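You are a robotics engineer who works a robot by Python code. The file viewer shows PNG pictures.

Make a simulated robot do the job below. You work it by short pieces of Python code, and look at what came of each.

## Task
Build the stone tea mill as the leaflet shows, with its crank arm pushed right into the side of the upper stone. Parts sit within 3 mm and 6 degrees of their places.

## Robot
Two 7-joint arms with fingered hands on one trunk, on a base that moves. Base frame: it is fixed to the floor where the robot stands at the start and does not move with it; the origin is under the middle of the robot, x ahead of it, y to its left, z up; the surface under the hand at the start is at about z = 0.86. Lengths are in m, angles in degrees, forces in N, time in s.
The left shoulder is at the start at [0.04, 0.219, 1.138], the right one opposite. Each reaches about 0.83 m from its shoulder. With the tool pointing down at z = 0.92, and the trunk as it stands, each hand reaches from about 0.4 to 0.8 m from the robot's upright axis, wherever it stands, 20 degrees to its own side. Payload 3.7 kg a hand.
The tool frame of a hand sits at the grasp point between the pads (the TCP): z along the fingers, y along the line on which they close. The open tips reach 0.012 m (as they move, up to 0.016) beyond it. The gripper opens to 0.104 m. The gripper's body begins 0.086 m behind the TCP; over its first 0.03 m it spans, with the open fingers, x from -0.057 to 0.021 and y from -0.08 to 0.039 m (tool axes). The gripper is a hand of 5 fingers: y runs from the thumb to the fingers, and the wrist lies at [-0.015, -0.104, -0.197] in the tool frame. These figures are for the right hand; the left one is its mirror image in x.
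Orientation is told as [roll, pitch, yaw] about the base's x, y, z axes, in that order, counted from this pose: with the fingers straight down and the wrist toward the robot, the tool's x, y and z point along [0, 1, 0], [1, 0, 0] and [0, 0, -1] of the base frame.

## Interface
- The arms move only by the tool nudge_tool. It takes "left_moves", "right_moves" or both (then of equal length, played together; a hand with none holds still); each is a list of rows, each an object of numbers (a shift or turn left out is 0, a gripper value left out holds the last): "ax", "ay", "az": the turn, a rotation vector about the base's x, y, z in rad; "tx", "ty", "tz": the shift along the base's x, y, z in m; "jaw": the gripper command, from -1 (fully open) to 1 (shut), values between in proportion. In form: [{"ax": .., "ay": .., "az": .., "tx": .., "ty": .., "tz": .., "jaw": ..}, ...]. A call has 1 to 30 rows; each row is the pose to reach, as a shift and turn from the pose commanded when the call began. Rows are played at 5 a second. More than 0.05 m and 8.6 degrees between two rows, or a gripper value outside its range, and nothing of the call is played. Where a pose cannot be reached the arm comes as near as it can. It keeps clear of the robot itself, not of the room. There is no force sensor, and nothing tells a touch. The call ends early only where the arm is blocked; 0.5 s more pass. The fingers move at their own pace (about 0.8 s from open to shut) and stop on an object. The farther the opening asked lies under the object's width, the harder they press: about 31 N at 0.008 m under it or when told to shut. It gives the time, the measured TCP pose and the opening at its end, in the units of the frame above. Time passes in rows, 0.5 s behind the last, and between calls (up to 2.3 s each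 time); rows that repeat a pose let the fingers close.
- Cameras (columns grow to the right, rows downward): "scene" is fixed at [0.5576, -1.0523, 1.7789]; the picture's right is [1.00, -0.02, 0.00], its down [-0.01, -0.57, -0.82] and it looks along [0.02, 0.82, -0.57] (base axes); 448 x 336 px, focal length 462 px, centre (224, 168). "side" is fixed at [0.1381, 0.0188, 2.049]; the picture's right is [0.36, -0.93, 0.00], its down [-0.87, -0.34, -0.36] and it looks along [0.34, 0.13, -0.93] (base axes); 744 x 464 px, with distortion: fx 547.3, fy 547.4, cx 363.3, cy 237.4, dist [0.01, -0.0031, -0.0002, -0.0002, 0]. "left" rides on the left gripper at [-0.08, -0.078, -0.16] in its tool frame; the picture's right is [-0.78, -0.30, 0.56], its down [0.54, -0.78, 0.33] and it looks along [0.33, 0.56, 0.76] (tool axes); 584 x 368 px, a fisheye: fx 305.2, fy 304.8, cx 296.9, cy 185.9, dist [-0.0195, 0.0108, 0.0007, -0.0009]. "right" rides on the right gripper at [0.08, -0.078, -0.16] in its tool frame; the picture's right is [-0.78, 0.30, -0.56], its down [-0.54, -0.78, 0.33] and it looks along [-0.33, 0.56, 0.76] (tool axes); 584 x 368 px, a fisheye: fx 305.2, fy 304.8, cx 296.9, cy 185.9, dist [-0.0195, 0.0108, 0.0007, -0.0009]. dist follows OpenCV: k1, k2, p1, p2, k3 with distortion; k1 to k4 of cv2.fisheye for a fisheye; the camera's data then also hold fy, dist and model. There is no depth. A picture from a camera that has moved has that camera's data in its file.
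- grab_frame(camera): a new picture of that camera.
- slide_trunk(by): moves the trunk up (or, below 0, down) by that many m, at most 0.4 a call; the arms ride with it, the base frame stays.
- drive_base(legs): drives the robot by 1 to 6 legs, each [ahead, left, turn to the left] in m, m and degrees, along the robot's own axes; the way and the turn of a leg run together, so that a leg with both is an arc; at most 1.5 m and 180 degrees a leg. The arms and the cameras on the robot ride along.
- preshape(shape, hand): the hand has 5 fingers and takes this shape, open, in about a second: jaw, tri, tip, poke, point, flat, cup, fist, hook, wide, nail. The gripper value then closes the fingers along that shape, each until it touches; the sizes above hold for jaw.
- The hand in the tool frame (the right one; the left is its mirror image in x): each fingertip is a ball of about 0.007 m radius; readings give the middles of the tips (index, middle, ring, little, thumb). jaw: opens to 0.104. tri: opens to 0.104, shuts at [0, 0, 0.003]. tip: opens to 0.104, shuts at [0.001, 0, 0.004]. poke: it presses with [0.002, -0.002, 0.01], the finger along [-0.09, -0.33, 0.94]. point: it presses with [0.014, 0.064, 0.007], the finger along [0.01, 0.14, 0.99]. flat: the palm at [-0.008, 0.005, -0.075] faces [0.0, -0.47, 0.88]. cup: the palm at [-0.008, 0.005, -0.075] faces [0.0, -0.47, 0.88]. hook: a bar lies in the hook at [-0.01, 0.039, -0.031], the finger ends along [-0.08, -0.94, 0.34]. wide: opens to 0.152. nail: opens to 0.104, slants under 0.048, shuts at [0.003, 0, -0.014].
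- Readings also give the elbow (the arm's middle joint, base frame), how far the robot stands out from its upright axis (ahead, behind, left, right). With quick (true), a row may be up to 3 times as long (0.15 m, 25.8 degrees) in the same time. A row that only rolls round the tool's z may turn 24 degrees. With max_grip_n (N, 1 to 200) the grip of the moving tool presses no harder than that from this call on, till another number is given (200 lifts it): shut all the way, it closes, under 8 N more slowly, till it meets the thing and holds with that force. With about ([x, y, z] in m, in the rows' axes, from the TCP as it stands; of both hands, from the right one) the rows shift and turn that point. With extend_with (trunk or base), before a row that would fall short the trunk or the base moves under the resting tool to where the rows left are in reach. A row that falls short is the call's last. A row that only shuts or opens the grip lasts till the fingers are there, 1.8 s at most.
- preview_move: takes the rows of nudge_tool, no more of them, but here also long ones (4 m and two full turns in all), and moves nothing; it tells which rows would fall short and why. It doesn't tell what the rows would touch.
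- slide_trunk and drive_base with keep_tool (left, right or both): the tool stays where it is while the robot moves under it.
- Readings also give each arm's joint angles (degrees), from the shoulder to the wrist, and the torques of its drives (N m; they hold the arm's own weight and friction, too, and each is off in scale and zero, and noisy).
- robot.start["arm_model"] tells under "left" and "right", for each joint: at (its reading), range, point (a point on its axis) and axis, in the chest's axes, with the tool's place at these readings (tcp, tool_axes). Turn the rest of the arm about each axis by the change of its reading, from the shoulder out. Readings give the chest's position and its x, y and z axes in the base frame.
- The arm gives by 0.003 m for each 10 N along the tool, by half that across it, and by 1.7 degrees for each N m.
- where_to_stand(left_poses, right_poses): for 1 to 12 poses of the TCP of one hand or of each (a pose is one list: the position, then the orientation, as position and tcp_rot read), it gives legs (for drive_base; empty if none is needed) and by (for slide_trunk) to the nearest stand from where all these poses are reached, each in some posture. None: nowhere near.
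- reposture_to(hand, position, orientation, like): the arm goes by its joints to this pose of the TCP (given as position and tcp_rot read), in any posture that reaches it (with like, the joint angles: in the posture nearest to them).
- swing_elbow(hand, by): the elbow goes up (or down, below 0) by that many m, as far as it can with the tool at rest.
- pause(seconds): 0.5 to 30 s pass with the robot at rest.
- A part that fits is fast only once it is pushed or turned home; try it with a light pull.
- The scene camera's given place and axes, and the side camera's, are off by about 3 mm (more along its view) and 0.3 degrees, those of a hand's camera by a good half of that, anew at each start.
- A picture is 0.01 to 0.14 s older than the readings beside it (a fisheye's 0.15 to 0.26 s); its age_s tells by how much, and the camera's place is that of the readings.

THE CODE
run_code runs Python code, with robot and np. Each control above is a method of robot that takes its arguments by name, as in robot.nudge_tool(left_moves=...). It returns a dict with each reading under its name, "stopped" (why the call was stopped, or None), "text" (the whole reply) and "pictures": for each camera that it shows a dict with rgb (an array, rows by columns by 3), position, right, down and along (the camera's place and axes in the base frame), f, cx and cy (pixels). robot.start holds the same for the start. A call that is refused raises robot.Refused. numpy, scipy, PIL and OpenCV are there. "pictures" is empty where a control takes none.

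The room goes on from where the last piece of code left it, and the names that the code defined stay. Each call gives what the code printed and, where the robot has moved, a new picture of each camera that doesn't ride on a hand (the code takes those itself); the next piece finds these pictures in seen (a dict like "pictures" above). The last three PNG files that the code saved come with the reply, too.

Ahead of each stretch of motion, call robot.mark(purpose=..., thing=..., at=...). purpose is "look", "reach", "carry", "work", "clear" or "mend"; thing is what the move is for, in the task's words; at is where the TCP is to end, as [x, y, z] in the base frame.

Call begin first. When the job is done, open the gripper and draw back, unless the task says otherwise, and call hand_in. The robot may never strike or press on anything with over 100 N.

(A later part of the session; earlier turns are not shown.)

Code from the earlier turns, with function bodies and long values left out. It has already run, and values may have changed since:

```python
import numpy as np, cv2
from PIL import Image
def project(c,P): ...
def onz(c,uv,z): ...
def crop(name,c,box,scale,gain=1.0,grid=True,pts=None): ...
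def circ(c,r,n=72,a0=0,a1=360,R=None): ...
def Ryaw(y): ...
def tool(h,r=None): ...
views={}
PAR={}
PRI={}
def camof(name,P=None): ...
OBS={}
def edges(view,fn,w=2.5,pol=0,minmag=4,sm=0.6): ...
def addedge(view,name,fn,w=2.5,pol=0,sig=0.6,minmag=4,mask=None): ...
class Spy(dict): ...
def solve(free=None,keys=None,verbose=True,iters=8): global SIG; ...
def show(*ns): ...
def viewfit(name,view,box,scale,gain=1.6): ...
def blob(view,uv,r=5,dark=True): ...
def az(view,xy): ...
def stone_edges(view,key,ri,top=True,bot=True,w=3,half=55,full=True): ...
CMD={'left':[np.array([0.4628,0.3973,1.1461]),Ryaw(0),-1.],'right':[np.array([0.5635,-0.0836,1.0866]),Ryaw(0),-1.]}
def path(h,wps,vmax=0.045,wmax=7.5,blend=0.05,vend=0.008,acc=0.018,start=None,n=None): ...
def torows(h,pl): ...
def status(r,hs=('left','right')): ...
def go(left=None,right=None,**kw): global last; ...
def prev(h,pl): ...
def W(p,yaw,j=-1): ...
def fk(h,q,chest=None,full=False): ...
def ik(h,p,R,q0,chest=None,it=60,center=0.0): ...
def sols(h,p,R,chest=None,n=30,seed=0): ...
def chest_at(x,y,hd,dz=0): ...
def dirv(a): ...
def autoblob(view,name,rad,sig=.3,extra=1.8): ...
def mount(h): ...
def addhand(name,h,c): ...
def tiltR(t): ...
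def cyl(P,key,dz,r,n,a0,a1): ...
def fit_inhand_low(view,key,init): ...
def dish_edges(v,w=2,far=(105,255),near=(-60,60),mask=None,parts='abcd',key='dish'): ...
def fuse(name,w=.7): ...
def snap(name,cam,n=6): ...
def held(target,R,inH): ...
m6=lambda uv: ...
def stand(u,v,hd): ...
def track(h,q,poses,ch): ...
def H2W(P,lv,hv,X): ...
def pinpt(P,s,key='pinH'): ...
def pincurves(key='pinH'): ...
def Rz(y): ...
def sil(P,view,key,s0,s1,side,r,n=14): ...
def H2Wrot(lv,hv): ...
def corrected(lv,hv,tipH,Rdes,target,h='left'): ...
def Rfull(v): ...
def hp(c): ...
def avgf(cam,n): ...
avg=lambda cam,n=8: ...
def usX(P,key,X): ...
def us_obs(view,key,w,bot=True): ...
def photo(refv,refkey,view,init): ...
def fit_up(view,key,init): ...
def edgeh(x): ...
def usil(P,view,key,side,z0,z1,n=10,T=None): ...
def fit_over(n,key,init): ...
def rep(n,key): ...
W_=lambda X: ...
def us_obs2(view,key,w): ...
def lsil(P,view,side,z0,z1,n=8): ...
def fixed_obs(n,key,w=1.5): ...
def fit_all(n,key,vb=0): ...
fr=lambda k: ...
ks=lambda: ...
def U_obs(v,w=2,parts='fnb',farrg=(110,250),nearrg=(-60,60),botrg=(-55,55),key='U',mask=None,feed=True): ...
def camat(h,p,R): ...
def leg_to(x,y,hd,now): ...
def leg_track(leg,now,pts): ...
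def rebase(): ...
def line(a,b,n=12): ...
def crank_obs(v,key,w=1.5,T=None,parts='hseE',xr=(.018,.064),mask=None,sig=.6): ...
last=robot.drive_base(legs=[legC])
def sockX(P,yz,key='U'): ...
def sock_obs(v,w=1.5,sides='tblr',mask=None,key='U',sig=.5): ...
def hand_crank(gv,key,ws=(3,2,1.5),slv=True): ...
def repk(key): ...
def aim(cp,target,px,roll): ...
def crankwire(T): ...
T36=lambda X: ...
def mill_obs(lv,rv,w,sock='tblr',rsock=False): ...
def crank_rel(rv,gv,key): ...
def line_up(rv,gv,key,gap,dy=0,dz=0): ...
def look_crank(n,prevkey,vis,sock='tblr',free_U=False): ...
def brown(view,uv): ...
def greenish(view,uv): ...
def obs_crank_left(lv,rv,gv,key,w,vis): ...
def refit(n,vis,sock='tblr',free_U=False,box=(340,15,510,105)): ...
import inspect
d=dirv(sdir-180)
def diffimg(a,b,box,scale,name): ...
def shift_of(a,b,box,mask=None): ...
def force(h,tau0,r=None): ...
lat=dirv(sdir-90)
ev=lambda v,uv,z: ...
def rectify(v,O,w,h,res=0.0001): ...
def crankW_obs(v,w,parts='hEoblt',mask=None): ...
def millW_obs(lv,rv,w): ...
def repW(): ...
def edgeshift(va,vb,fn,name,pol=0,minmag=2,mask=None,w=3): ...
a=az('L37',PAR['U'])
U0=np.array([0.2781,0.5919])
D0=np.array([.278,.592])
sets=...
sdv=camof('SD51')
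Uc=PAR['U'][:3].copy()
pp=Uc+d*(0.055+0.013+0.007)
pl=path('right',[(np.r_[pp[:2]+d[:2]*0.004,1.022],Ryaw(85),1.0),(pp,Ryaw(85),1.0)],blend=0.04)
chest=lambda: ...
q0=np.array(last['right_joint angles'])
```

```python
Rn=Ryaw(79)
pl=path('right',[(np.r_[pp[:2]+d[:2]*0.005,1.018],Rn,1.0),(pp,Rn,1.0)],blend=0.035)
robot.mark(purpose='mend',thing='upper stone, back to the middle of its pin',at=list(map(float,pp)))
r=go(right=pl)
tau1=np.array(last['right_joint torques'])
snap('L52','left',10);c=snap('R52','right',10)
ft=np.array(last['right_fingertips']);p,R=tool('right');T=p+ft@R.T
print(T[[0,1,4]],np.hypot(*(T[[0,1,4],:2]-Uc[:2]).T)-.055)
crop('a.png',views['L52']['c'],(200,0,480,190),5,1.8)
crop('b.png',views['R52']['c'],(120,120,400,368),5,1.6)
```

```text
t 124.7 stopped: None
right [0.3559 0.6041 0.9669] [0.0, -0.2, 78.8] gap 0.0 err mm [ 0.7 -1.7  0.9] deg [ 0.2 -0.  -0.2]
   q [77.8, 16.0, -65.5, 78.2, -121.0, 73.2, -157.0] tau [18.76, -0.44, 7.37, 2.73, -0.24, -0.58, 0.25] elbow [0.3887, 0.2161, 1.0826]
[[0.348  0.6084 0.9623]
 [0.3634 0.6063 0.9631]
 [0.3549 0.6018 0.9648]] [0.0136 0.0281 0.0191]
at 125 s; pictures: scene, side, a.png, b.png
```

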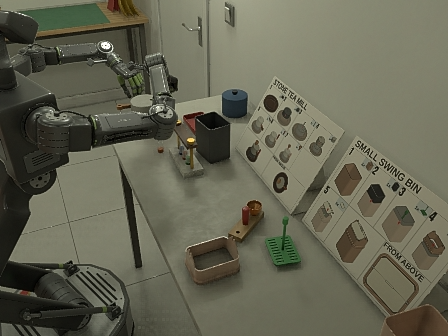

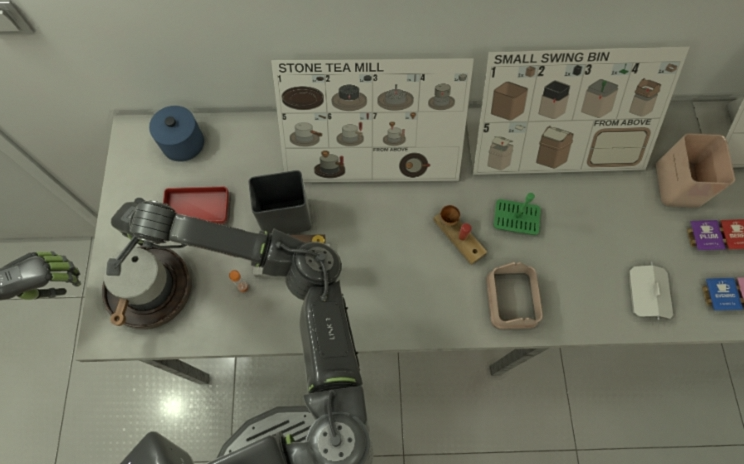

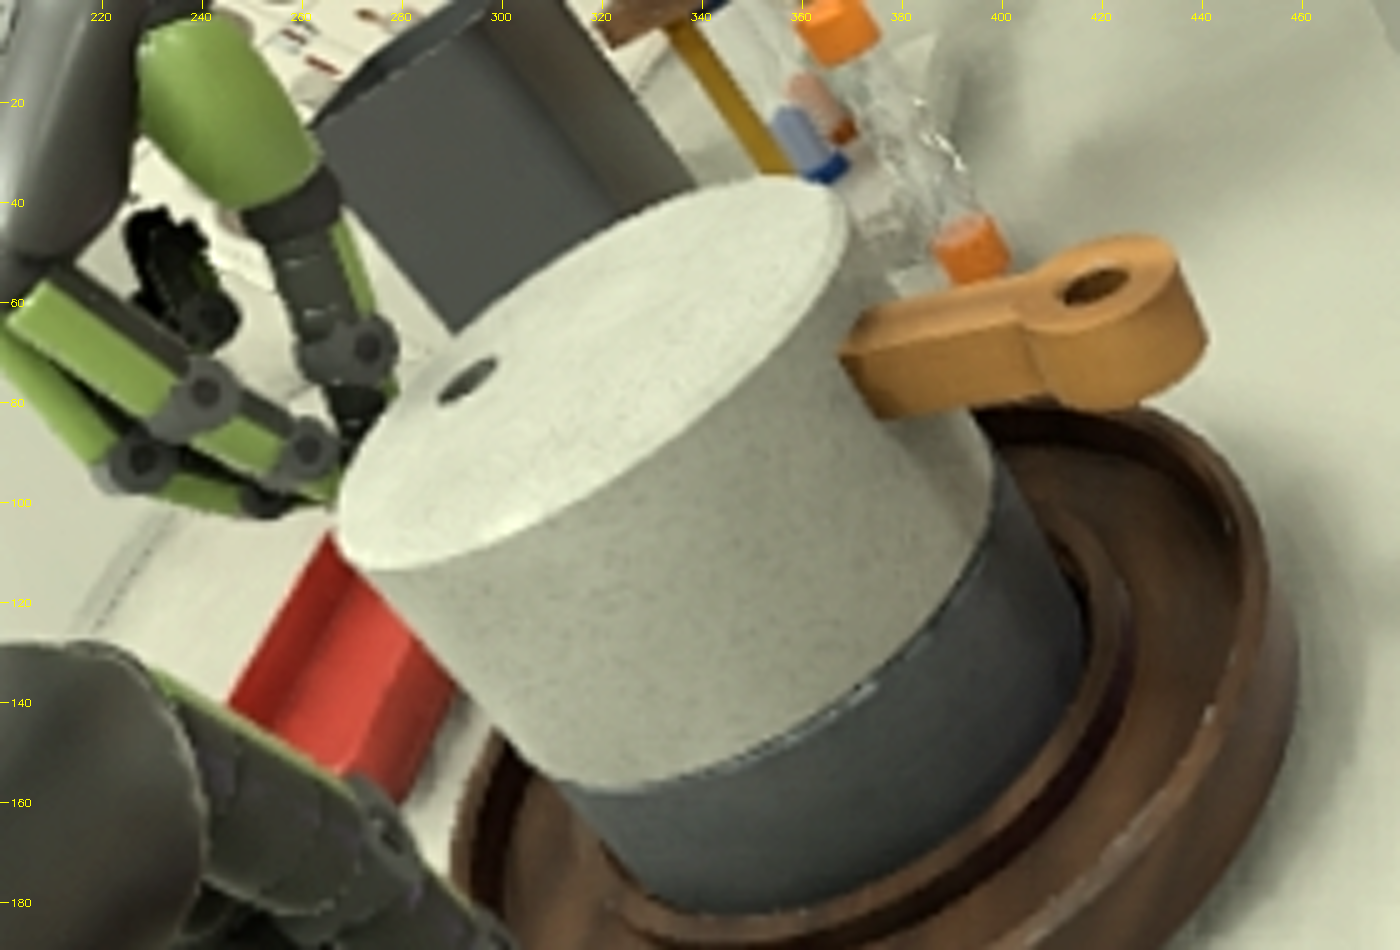

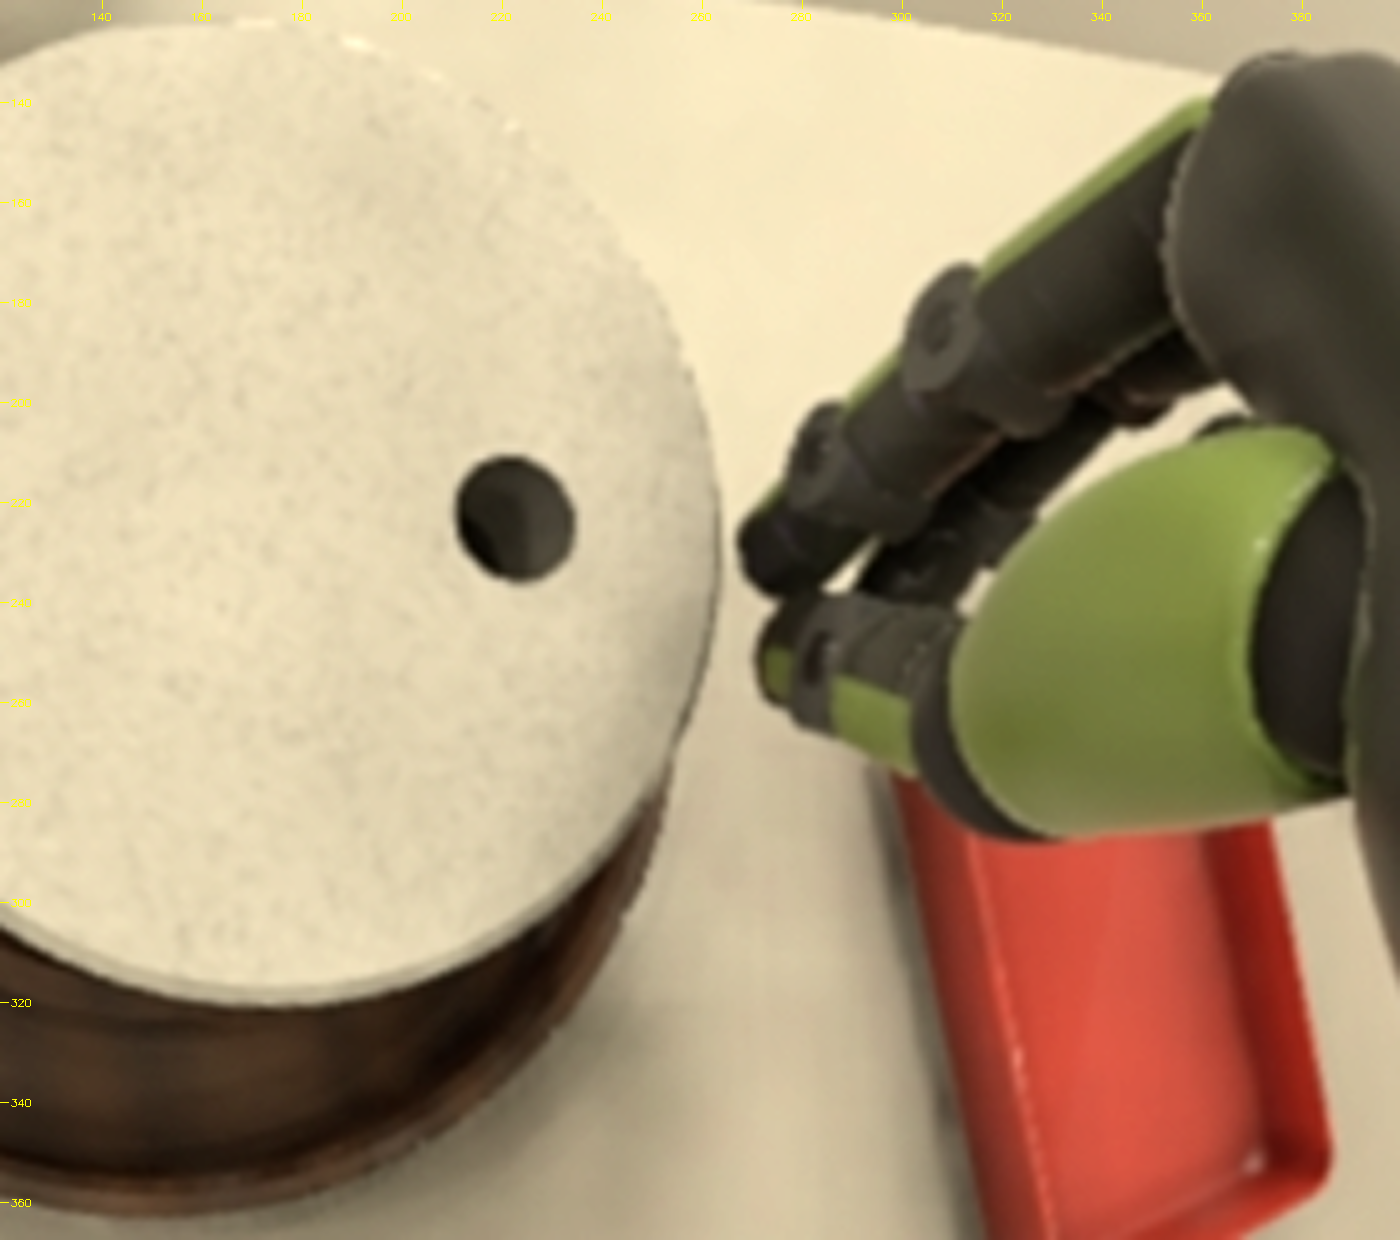

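```python
def millshift(vb,va='L37'):
    out={}
    for nm in('Ubot','Ufar','ringin','ringout'):
        fn,pol=sets[nm];s,jd,jl,ua,n=edgeshift(va,vb,fn,nm,pol);A=np.c_[jd,jl];w=np.ones(len(s))
        for it in range(10):
            x=np.linalg.lstsq(A*w[:,None],s*w,rcond=None)[0];w=1/np.sqrt(1+((s-A@x)/.15)**2)
        out[nm]=np.round(x,2)
    for sd in(1,-1):
        s,jd,jl,ua,n=edgeshift(va,vb,lambda P:usil(P,va,'LS',sd,-.006,-.028),'x');out['LS%d'%sd]=np.round(np.median(s/jd),2)
    print(vb,out)
millshift('L52')
p0,Rc,_=CMD['right']
robot.mark(purpose='mend',thing='upper stone, back to the middle of its pin',at=list(map(float,p0-d*0.0115)))
r=go(right=[(p0-d*s,Rc,1.0) for s in (0.005,0.008,0.010,0.0115)])
F,J=force('right',tau1);print(F,F@d,last['right_fingertips'])
snap('L53','left',10);millshift('L53')
```

```text
L52 {'Ubot': array([ 3.56, -0.63]), 'Ufar': array([ 4.5 , -1.68]), 'ringin': array([ 1.05, -0.17]), 'ringout': array([ 0.99, -0.16]), 'LS1': np.float64(1.32), 'LS-1': np.float64(1.65)}
t 126.0 stopped: None
right [0.3463 0.6019 0.9665] [-0.1, -0.3, 78.7] gap 0.0 err mm [ 2.4 -1.7  0.5] deg [ 0.3 -0.2 -0.3]
   q [77.6, 16.1, -65.9, 80.3, -121.7, 73.9, -154.9] tau [17.96, -1.74, 6.8, 3.65, 0.46, -0.56, 0.24] elbow [0.3887, 0.2161, 1.0826]
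[-2.9191 -0.7133 -0.8073] -3.0012392232225076 [[0.0086, 0.0027, 0.0046], [-0.0093, 0.0012, 0.0035], [-0.0251, -0.0044, -0.065], [-0.0367, -0.0063, -0.0701], [0.0002, 0.0005, 0.0009]]
L53 {'Ubot': array([ 1.65, -0.01]), 'Ufar': array([ 1.56, -0.07]), 'ringin': array([0.51, 0.31]), 'ringout': array([0.19, 0.35]), 'LS1': np.float64(1.21), 'LS-1': np.float64(1.65)}
at 127 s; pictures: scene, side
```

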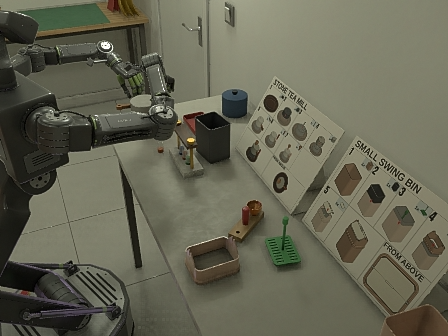

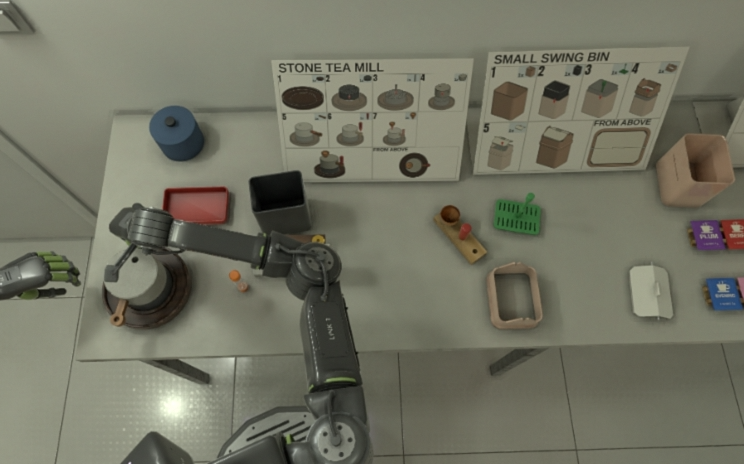

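```python
snap('SD53','side',10);snap('SC53','scene',10)
Hh=PAR['htop'];Fn=np.array([0.672,0.017,0.912])
ims=[]
for v in('SD53','SC53','R30','R34','L19','L20'):
    c=camof(v);uv=project(c,(Hh+Fn)/2-[0,0,.012])[0];dist=np.linalg.norm(Hh-c['position']);hw=int(0.065/dist*c['f']);print(v,uv,dist,hw)
    x0,y0=int(uv[0])-hw,int(uv[1])-hw
    if x0<0 or y0<0 or x0+2*hw>c['rgb'].shape[1] or y0+2*hw>c['rgb'].shape[0]: continue
    im=crop(None,c,(x0,y0,x0+2*hw,y0+2*hw),600/(2*hw),1.7,pts=project(c,np.vstack([Hh,circ(Fn,.022,24)])));ims.append(cv2.resize(im,(600,600)))
while len(ims)<4: ims.append(ims[0]*0)
Image.fromarray(np.vstack([np.hstack(ims[:2]),np.hstack(ims[2:4])])).save('a.png')
```

```text
SD53 [457.1094 222.1687] 1.229894898869131 28
SC53 [249.9659 209.626 ] 1.3298253824784956 22
R30 [69.9382 50.4559] 0.34580320238858536 57
R34 [262.9829 150.1038] 0.3838891681812543 51
L19 [519.7692 344.9135] 0.21559316585274307 92
L20 [551.2174 372.959 ] 0.1392605660773636 142
at 127 s; pictures: a.png
```

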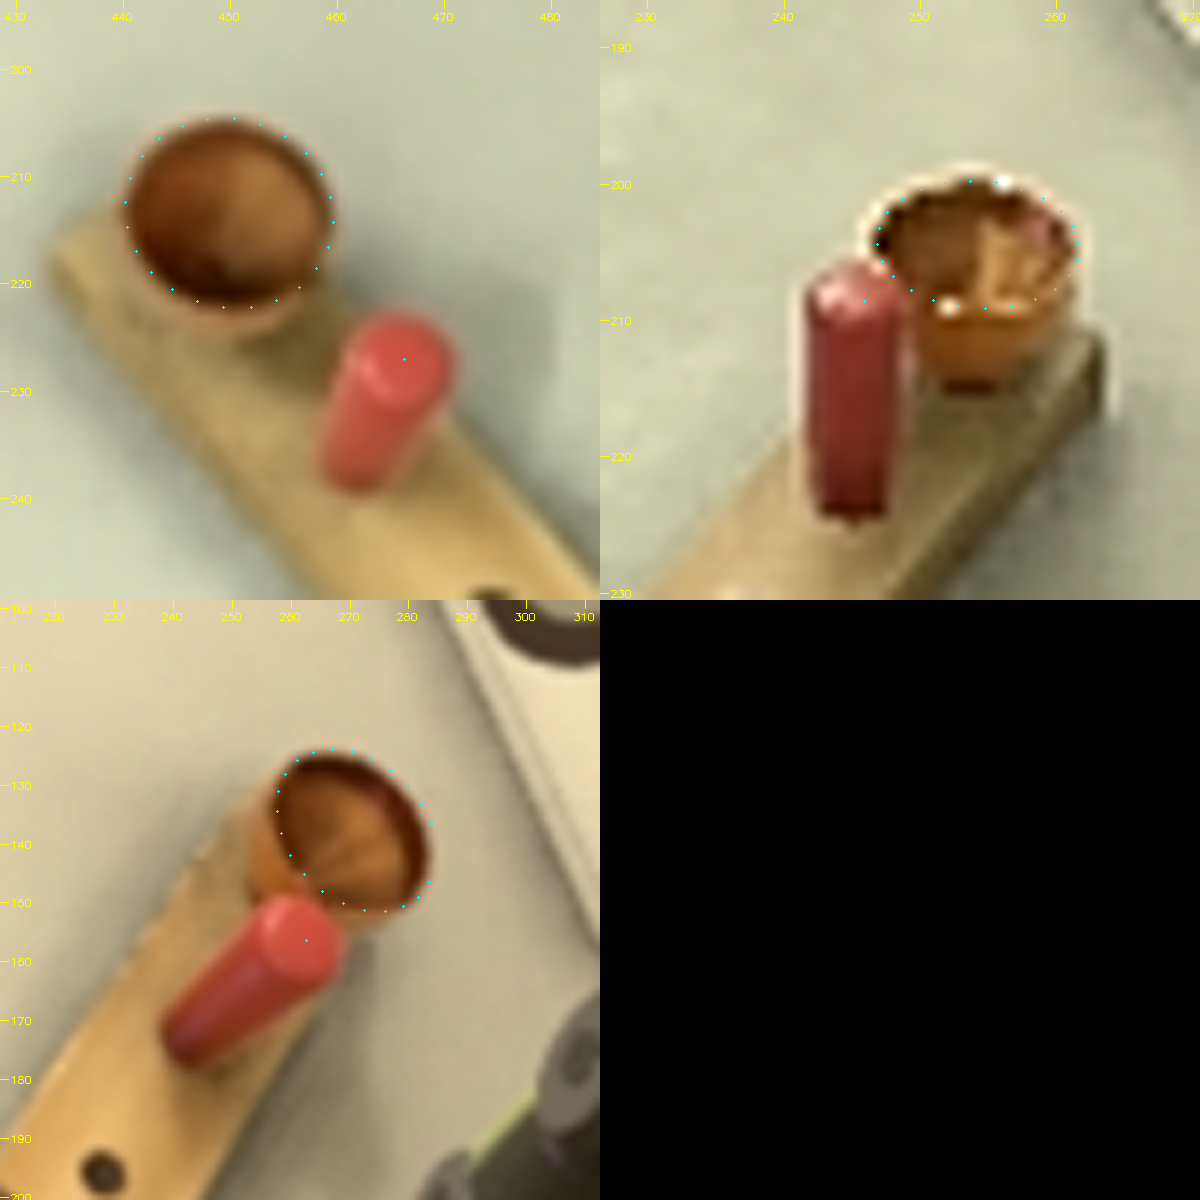

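```python
p0,Rc,_=CMD['right'];Hh=np.array([0.643,-0.026,0.933]);Rh=Ryaw(-18)
pre=np.r_[Hh[:2],0.972]
pl=path('right',[(np.r_[p0[:2]+d[:2]*0.012,1.00],Ryaw(76),1.0),(np.array([0.385,0.55,1.075]),Ryaw(66),0.9),(np.array([0.53,0.22,1.075]),Ryaw(20),0.4),(np.r_[Hh[:2]+[-0.008,0.015],1.04],Ryaw(-15),0.1),(pre,Rh,0.1)],blend=0.06,vmax=0.048)
print(len(pl));pr=robot.preview_move(right_moves=torows('right',pl));print(pr['text'][:400])
if pr['text'].startswith('every row'):
    robot.mark(purpose='reach',thing='red handle',at=list(map(float,pre)))
    r=go(right=pl)
    c=snap('R54','right',10);snap('SD54','side',6);snap('SC54','scene',6)
    crop('a.png',c,(150,130,400,368),5,1.6,pts=project(camof('R54'),np.vstack([Hh,circ(Fn,.022,24)])))
```

```text
20
every row is in reach
right fingertips at the last pose, as now bent (base frame): [[0.652, -0.021, 0.968], [0.643, -0.036, 0.97], [0.632, -0.05, 1.036], [0.627, -0.061, 1.042], [0.643, -0.027, 0.971]]
t 131.8 stopped: None
right [ 0.6448 -0.0284  0.9721] [0.0, 0.2, -17.8] gap 0.0444 err mm [ 1.8 -2.4  0.1] deg [0.1 0.2 0.2]
   q [64.7, 102.2, -63.6, 100.3, -118.1, 74.1, -113.3] tau [5.29, 6.65, 7.96, 0.19, -0.78, -0.18, 0.15] elbow [0.3149, -0.2006, 1.1663]
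at 132 s; pictures: scene, side, a.png
```

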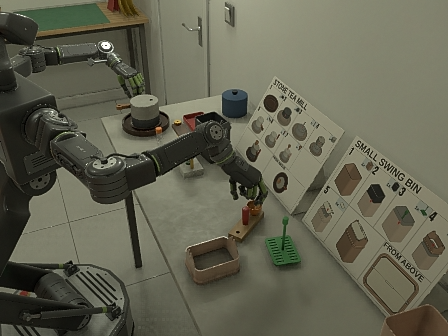

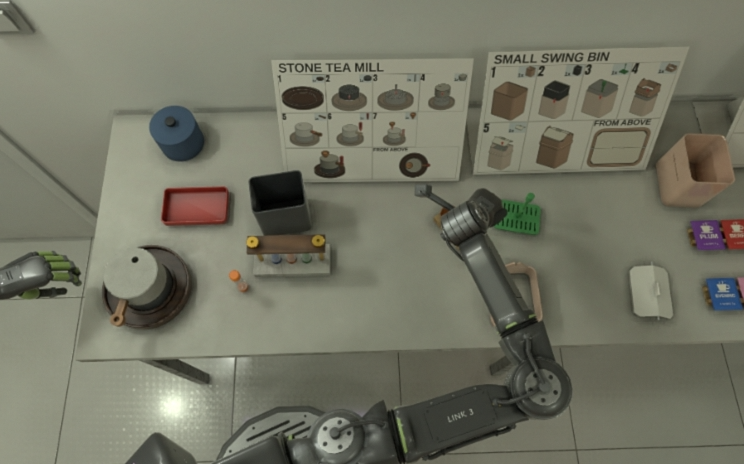

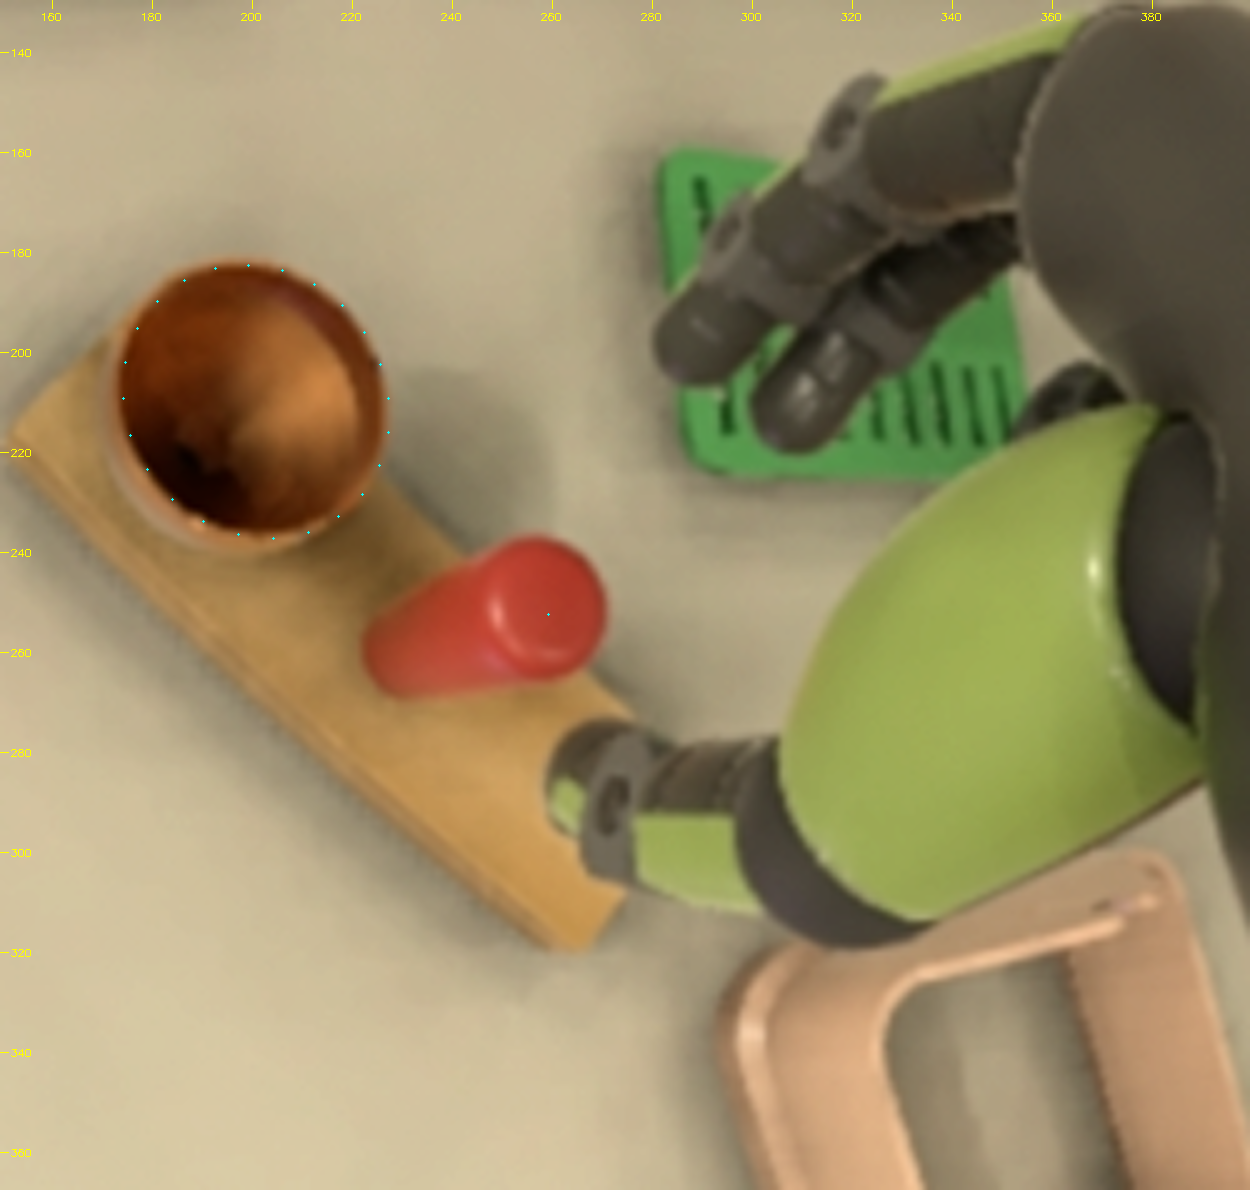

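```python
PAR['HD']=np.array([0.0108,0.0085,0.056,0.0015]);PRI['HD']=(PAR['HD'].copy(),[.002,.002,.004,.0005])   # r top, r foot, length, chamfer
PAR['H']=np.array([0.643,-0.026,0.933,0,0]);PRI['H']=(PAR['H'].copy(),[.005,.005,.005,.05,.05])
def hsil(P,v,key,side,s0=.005,s1=.05,n=14):
    ax=tiltR(P[key][3:5])@[0,0,-1.];s=np.linspace(s0,s1,n);X=P[key][:3]+np.outer(s,ax);D=P['HD'];r=D[0]+(D[1]-D[0])*s/D[2]
    vv=camof(v,P)['position']-X;vv=vv-np.outer(vv@ax,ax);dd=np.linalg.norm(vv,axis=1,keepdims=True);e1=vv/dd;e2=np.cross(ax,e1);cs=r[:,None]/dd
    return X+r[:,None]*(cs*e1+side*np.sqrt(1-cs**2)*e2)
def handle_obs(v,key,w,parts='tbs',mask=None,srg=(.005,.05),sig=.5,minmag=2):
    a=az(v,PAR[key])
    if 't' in parts: addedge(v,key+'_top',lambda P:cyl(P,key,-P['HD'][3]*.5,P['HD'][0]-P['HD'][3]*.3,16,a+100,a+260),w,sig=sig,minmag=minmag,mask=mask)
    if 'b' in parts: addedge(v,key+'_foot',lambda P:cyl(P,key,-P['HD'][2],P['HD'][1],14,a-75,a+75),w,sig=sig,minmag=minmag,mask=mask)
    if 's' in parts:
        for sd in(1,-1): addedge(v,key+'_sil%d'%sd,lambda P,sd=sd:hsil(P,v,key,sd,*srg),w,sig=sig,minmag=minmag,mask=mask)
PAR['F']=np.array([0.672,0.017,0.912,0,0]);PRI['F']=(PAR['F'].copy(),[.005,.005,.005,.05,.05]);PAR['FD']=np.array([.0222,.0208]);PRI['FD']=(PAR['FD'].copy(),[.002,.002])
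def funnel_obs(v,key,w,parts='oi',mask=None,sig=.5,orng=(100,260),irng=(-80,80)):
    a=az(v,PAR[key])
    if 'o' in parts: addedge(v,key+'_ro',lambda P:cyl(P,key,0,P['FD'][0],22,a+orng[0],a+orng[1]),w,sig=sig,minmag=2,pol=1,mask=mask)
    if 'i' in parts: addedge(v,key+'_ri',lambda P:cyl(P,key,0,P['FD'][1],22,a+irng[0],a+irng[1]),w,sig=sig,minmag=2,pol=1,mask=mask)
vs=('R54','R34','SC53','SD53')
for w in(3,2,1.5):
    for v in vs:
        ww=w if v[0]=='R' else w*.7
        handle_obs(v,'H',ww,sig=.5 if v=='R54' else .7);funnel_obs(v,'F',ww,sig=.5 if v=='R54' else .7)
    solve(lambda k:k in('H','HD','F','FD','v_R54','v_R34'),[k for k in OBS if k[0] in vs and k[1][:2] in('H_','F_')],w==1.5)
for k in('H','HD','F','FD'): print(k,PAR[k],np.round(SIG[k]*1000,2))
print(PAR['v_R54'])
viewfit('a.png','R54',(150,165,300,300),9,1.6)
```

```text
  res ('R54', 'H_sil1') 14 0.87
  res ('R34', 'H_sil1') 14 0.52
H [ 0.6431 -0.026   0.9343 -0.0036  0.0019] [0.24 0.24 0.62 4.97 4.56]
HD [0.0109 0.0086 0.0564 0.0016] [0.14 0.18 0.73 0.46]
F [ 0.6711  0.017   0.9123 -0.0252 -0.0027] [ 0.26  0.23  0.49 11.51 13.83]
FD [0.0217 0.0216] [0.2  0.16]
[-0.0014  0.0009 -0.0004  0.0006  0.0009  0.0001]
at 132 s; pictures: a.png
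```

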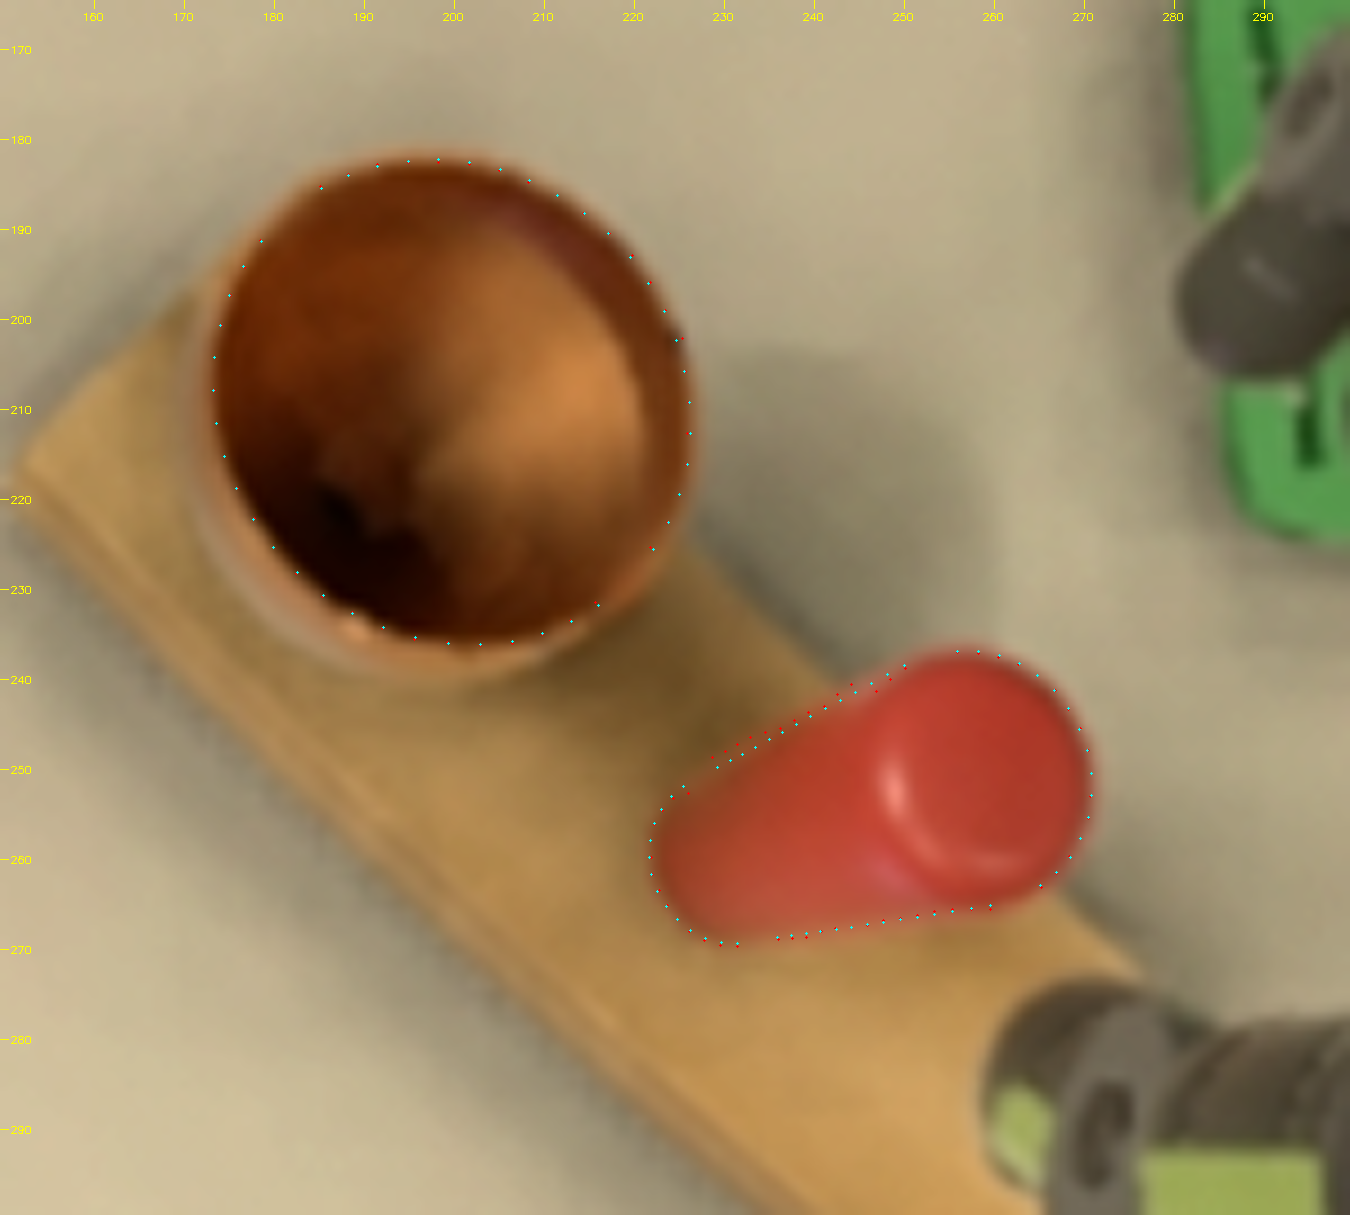

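```python
addhand('G54','right',views['R54']['c0'])
pn=H2W(PAR,'R54','G54',[0,0,0])[0];print(pn,tool('right')[0],CMD['right'][0])
Hax=PAR['H'][:3].copy();tgt=np.r_[Hax[:2]-0.001*dirv(-18)[:2],0.912]
pc=CMD['right'][0]+(tgt-pn);print(pc)
pl=path('right',[(np.r_[pc[:2],0.945],Rh,0.2),(pc,Rh,0.25)],vmax=0.025,blend=0.02)
robot.mark(purpose='reach',thing='red handle',at=list(map(float,pc)))
r=go(right=pl)
c=snap('R55','right',10);addhand('G55','right',c)
for w in(3,2,1.5):
    handle_obs('R55','H',w,mask=lambda uv:(uv[:,1]<262)&(uv[:,0]<306)|(uv[:,0]<258));funnel_obs('R55','F',w)
    solve(lambda k:k in('H','HD','F','FD','v_R54','v_R55','v_R34'),[k for k in OBS if k[0] in vs+('R55',) and k[1][:2] in('H_','F_')],w==1.5)
for k in('H','HD','F','FD'): print(k,PAR[k],np.round(SIG[k]*1000,2))
pn=H2W(PAR,'R55','G55',[0,0,0])[0];print('hand',pn,'handle in hand',H2Wrot('R55','G55').T@(PAR['H'][:3]-pn)*1000)
viewfit('a.png','R55',(170,150,370,330),7,1.6)
```

```text
[ 0.6445 -0.0295  0.9724] [ 0.6448 -0.0284  0.9721] [ 0.643 -0.026  0.972]
[ 0.6406 -0.0222  0.9116]
t 132.9 stopped: None
right [ 0.6424 -0.0232  0.9125] [0.0, 0.2, -17.8] gap 0.0393 err mm [ 1.8 -1.   0.9] deg [0.1 0.2 0.2]
   q [59.9, 101.4, -70.3, 101.3, -122.5, 65.4, -105.3] tau [5.16, 8.09, 7.78, 0.35, -0.72, -0.15, 0.14] elbow [0.3202, -0.1953, 1.1672]
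  res ('R54', 'H_sil1') 14 0.8
H [ 0.6433 -0.0258  0.9338 -0.004   0.0022] [0.23 0.23 0.6  4.81 3.78]
HD [0.0109 0.0086 0.0563 0.0016] [0.11 0.13 0.66 0.45]
F [ 0.6711  0.0172  0.9117 -0.0181  0.0112] [0.25 0.21 0.44 7.95 8.98]
FD [0.0219 0.0216] [0.15 0.12]
hand [ 0.6421 -0.0244  0.9141] handle in hand [ 1.5599 -0.9559 19.731 ]
at 133 s; pictures: scene, side, a.png
```

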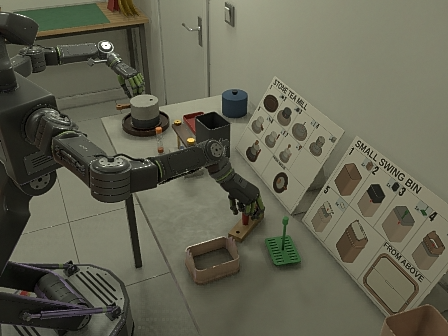

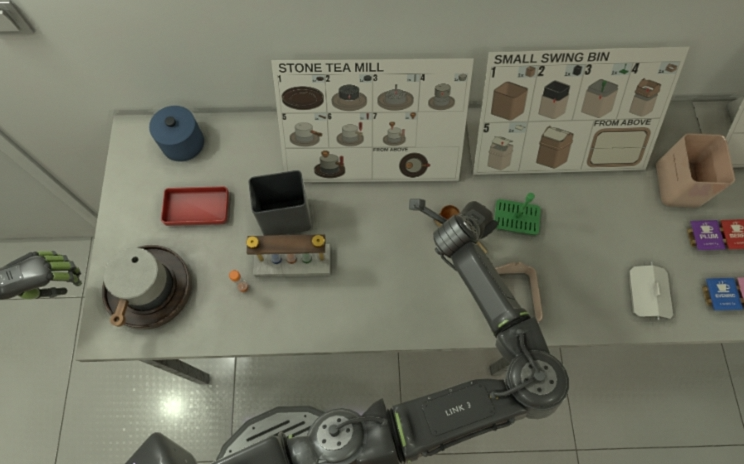

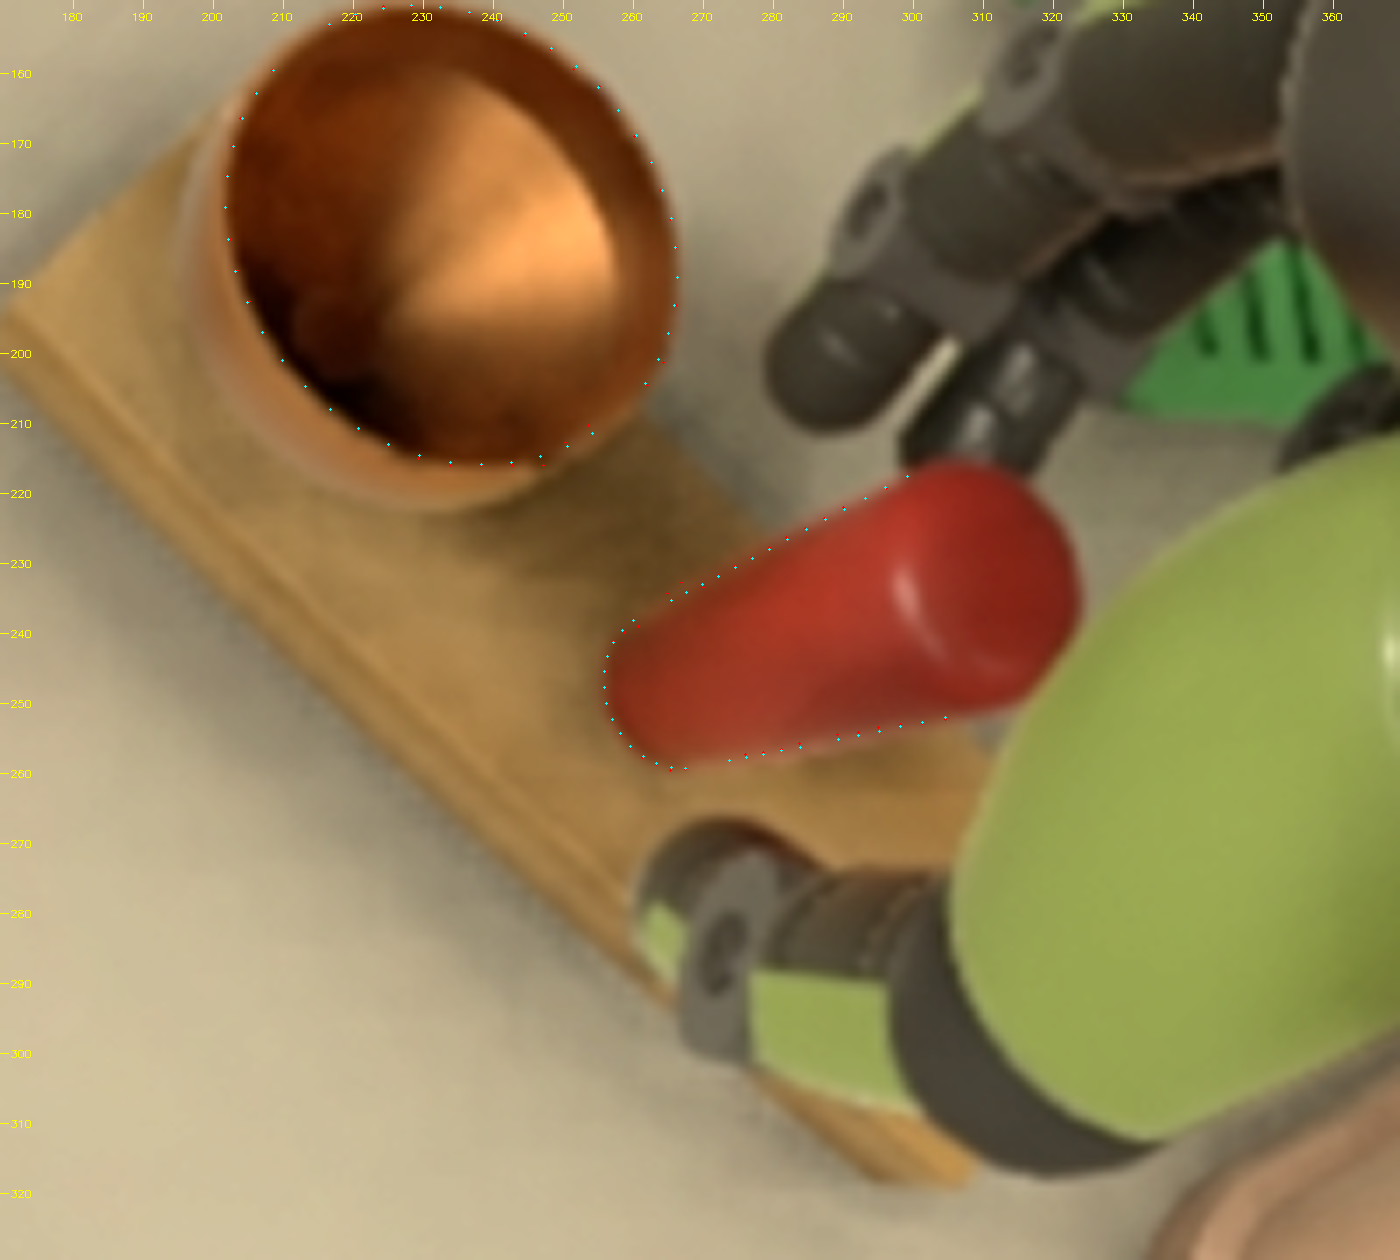

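```python
p0,Rc,_=CMD['right']
robot.mark(purpose='carry',thing='red handle',at=list(map(float,p0+[0,0,0.04])))
r=go(right=[(p0,Rc,0.84),(p0,Rc,0.84)]+[(p0+[0,0,z],Rc,0.84) for z in(0.004,0.011,0.02,0.032,0.04)],max_grip_n=15)
print(last['right_fingertips'])
c=snap('R56','right',10);addhand('G56','right',c);snap('SC56','scene',8)
crop('a.png',c,(150,150,370,330),6,1.6);crop('b.png',views['SC56']['c'],(220,165,290,245),12,1.8)
```

```text
t 135.4 stopped: None
right [ 0.6407 -0.0234  0.9517] [0.0, 0.2, -17.8] gap 0.0148 err mm [ 0.1 -1.2  0.1] deg [0.1 0.2 0.2]
   q [66.3, 101.9, -68.8, 101.5, -120.1, 71.7, -110.4] tau [4.68, 6.69, 7.97, 0.21, -0.7, -0.19, 0.14] elbow [0.3174, -0.1989, 1.1631]
[[0.0073, 0.0114, 0.0037], [-0.0087, 0.0137, 0.0047], [-0.0247, -0.0047, -0.0659], [-0.0373, -0.0064, -0.0709], [0.0015, -0.0145, 0.003]]
at 135 s; pictures: scene, side, a.png, b.png
```

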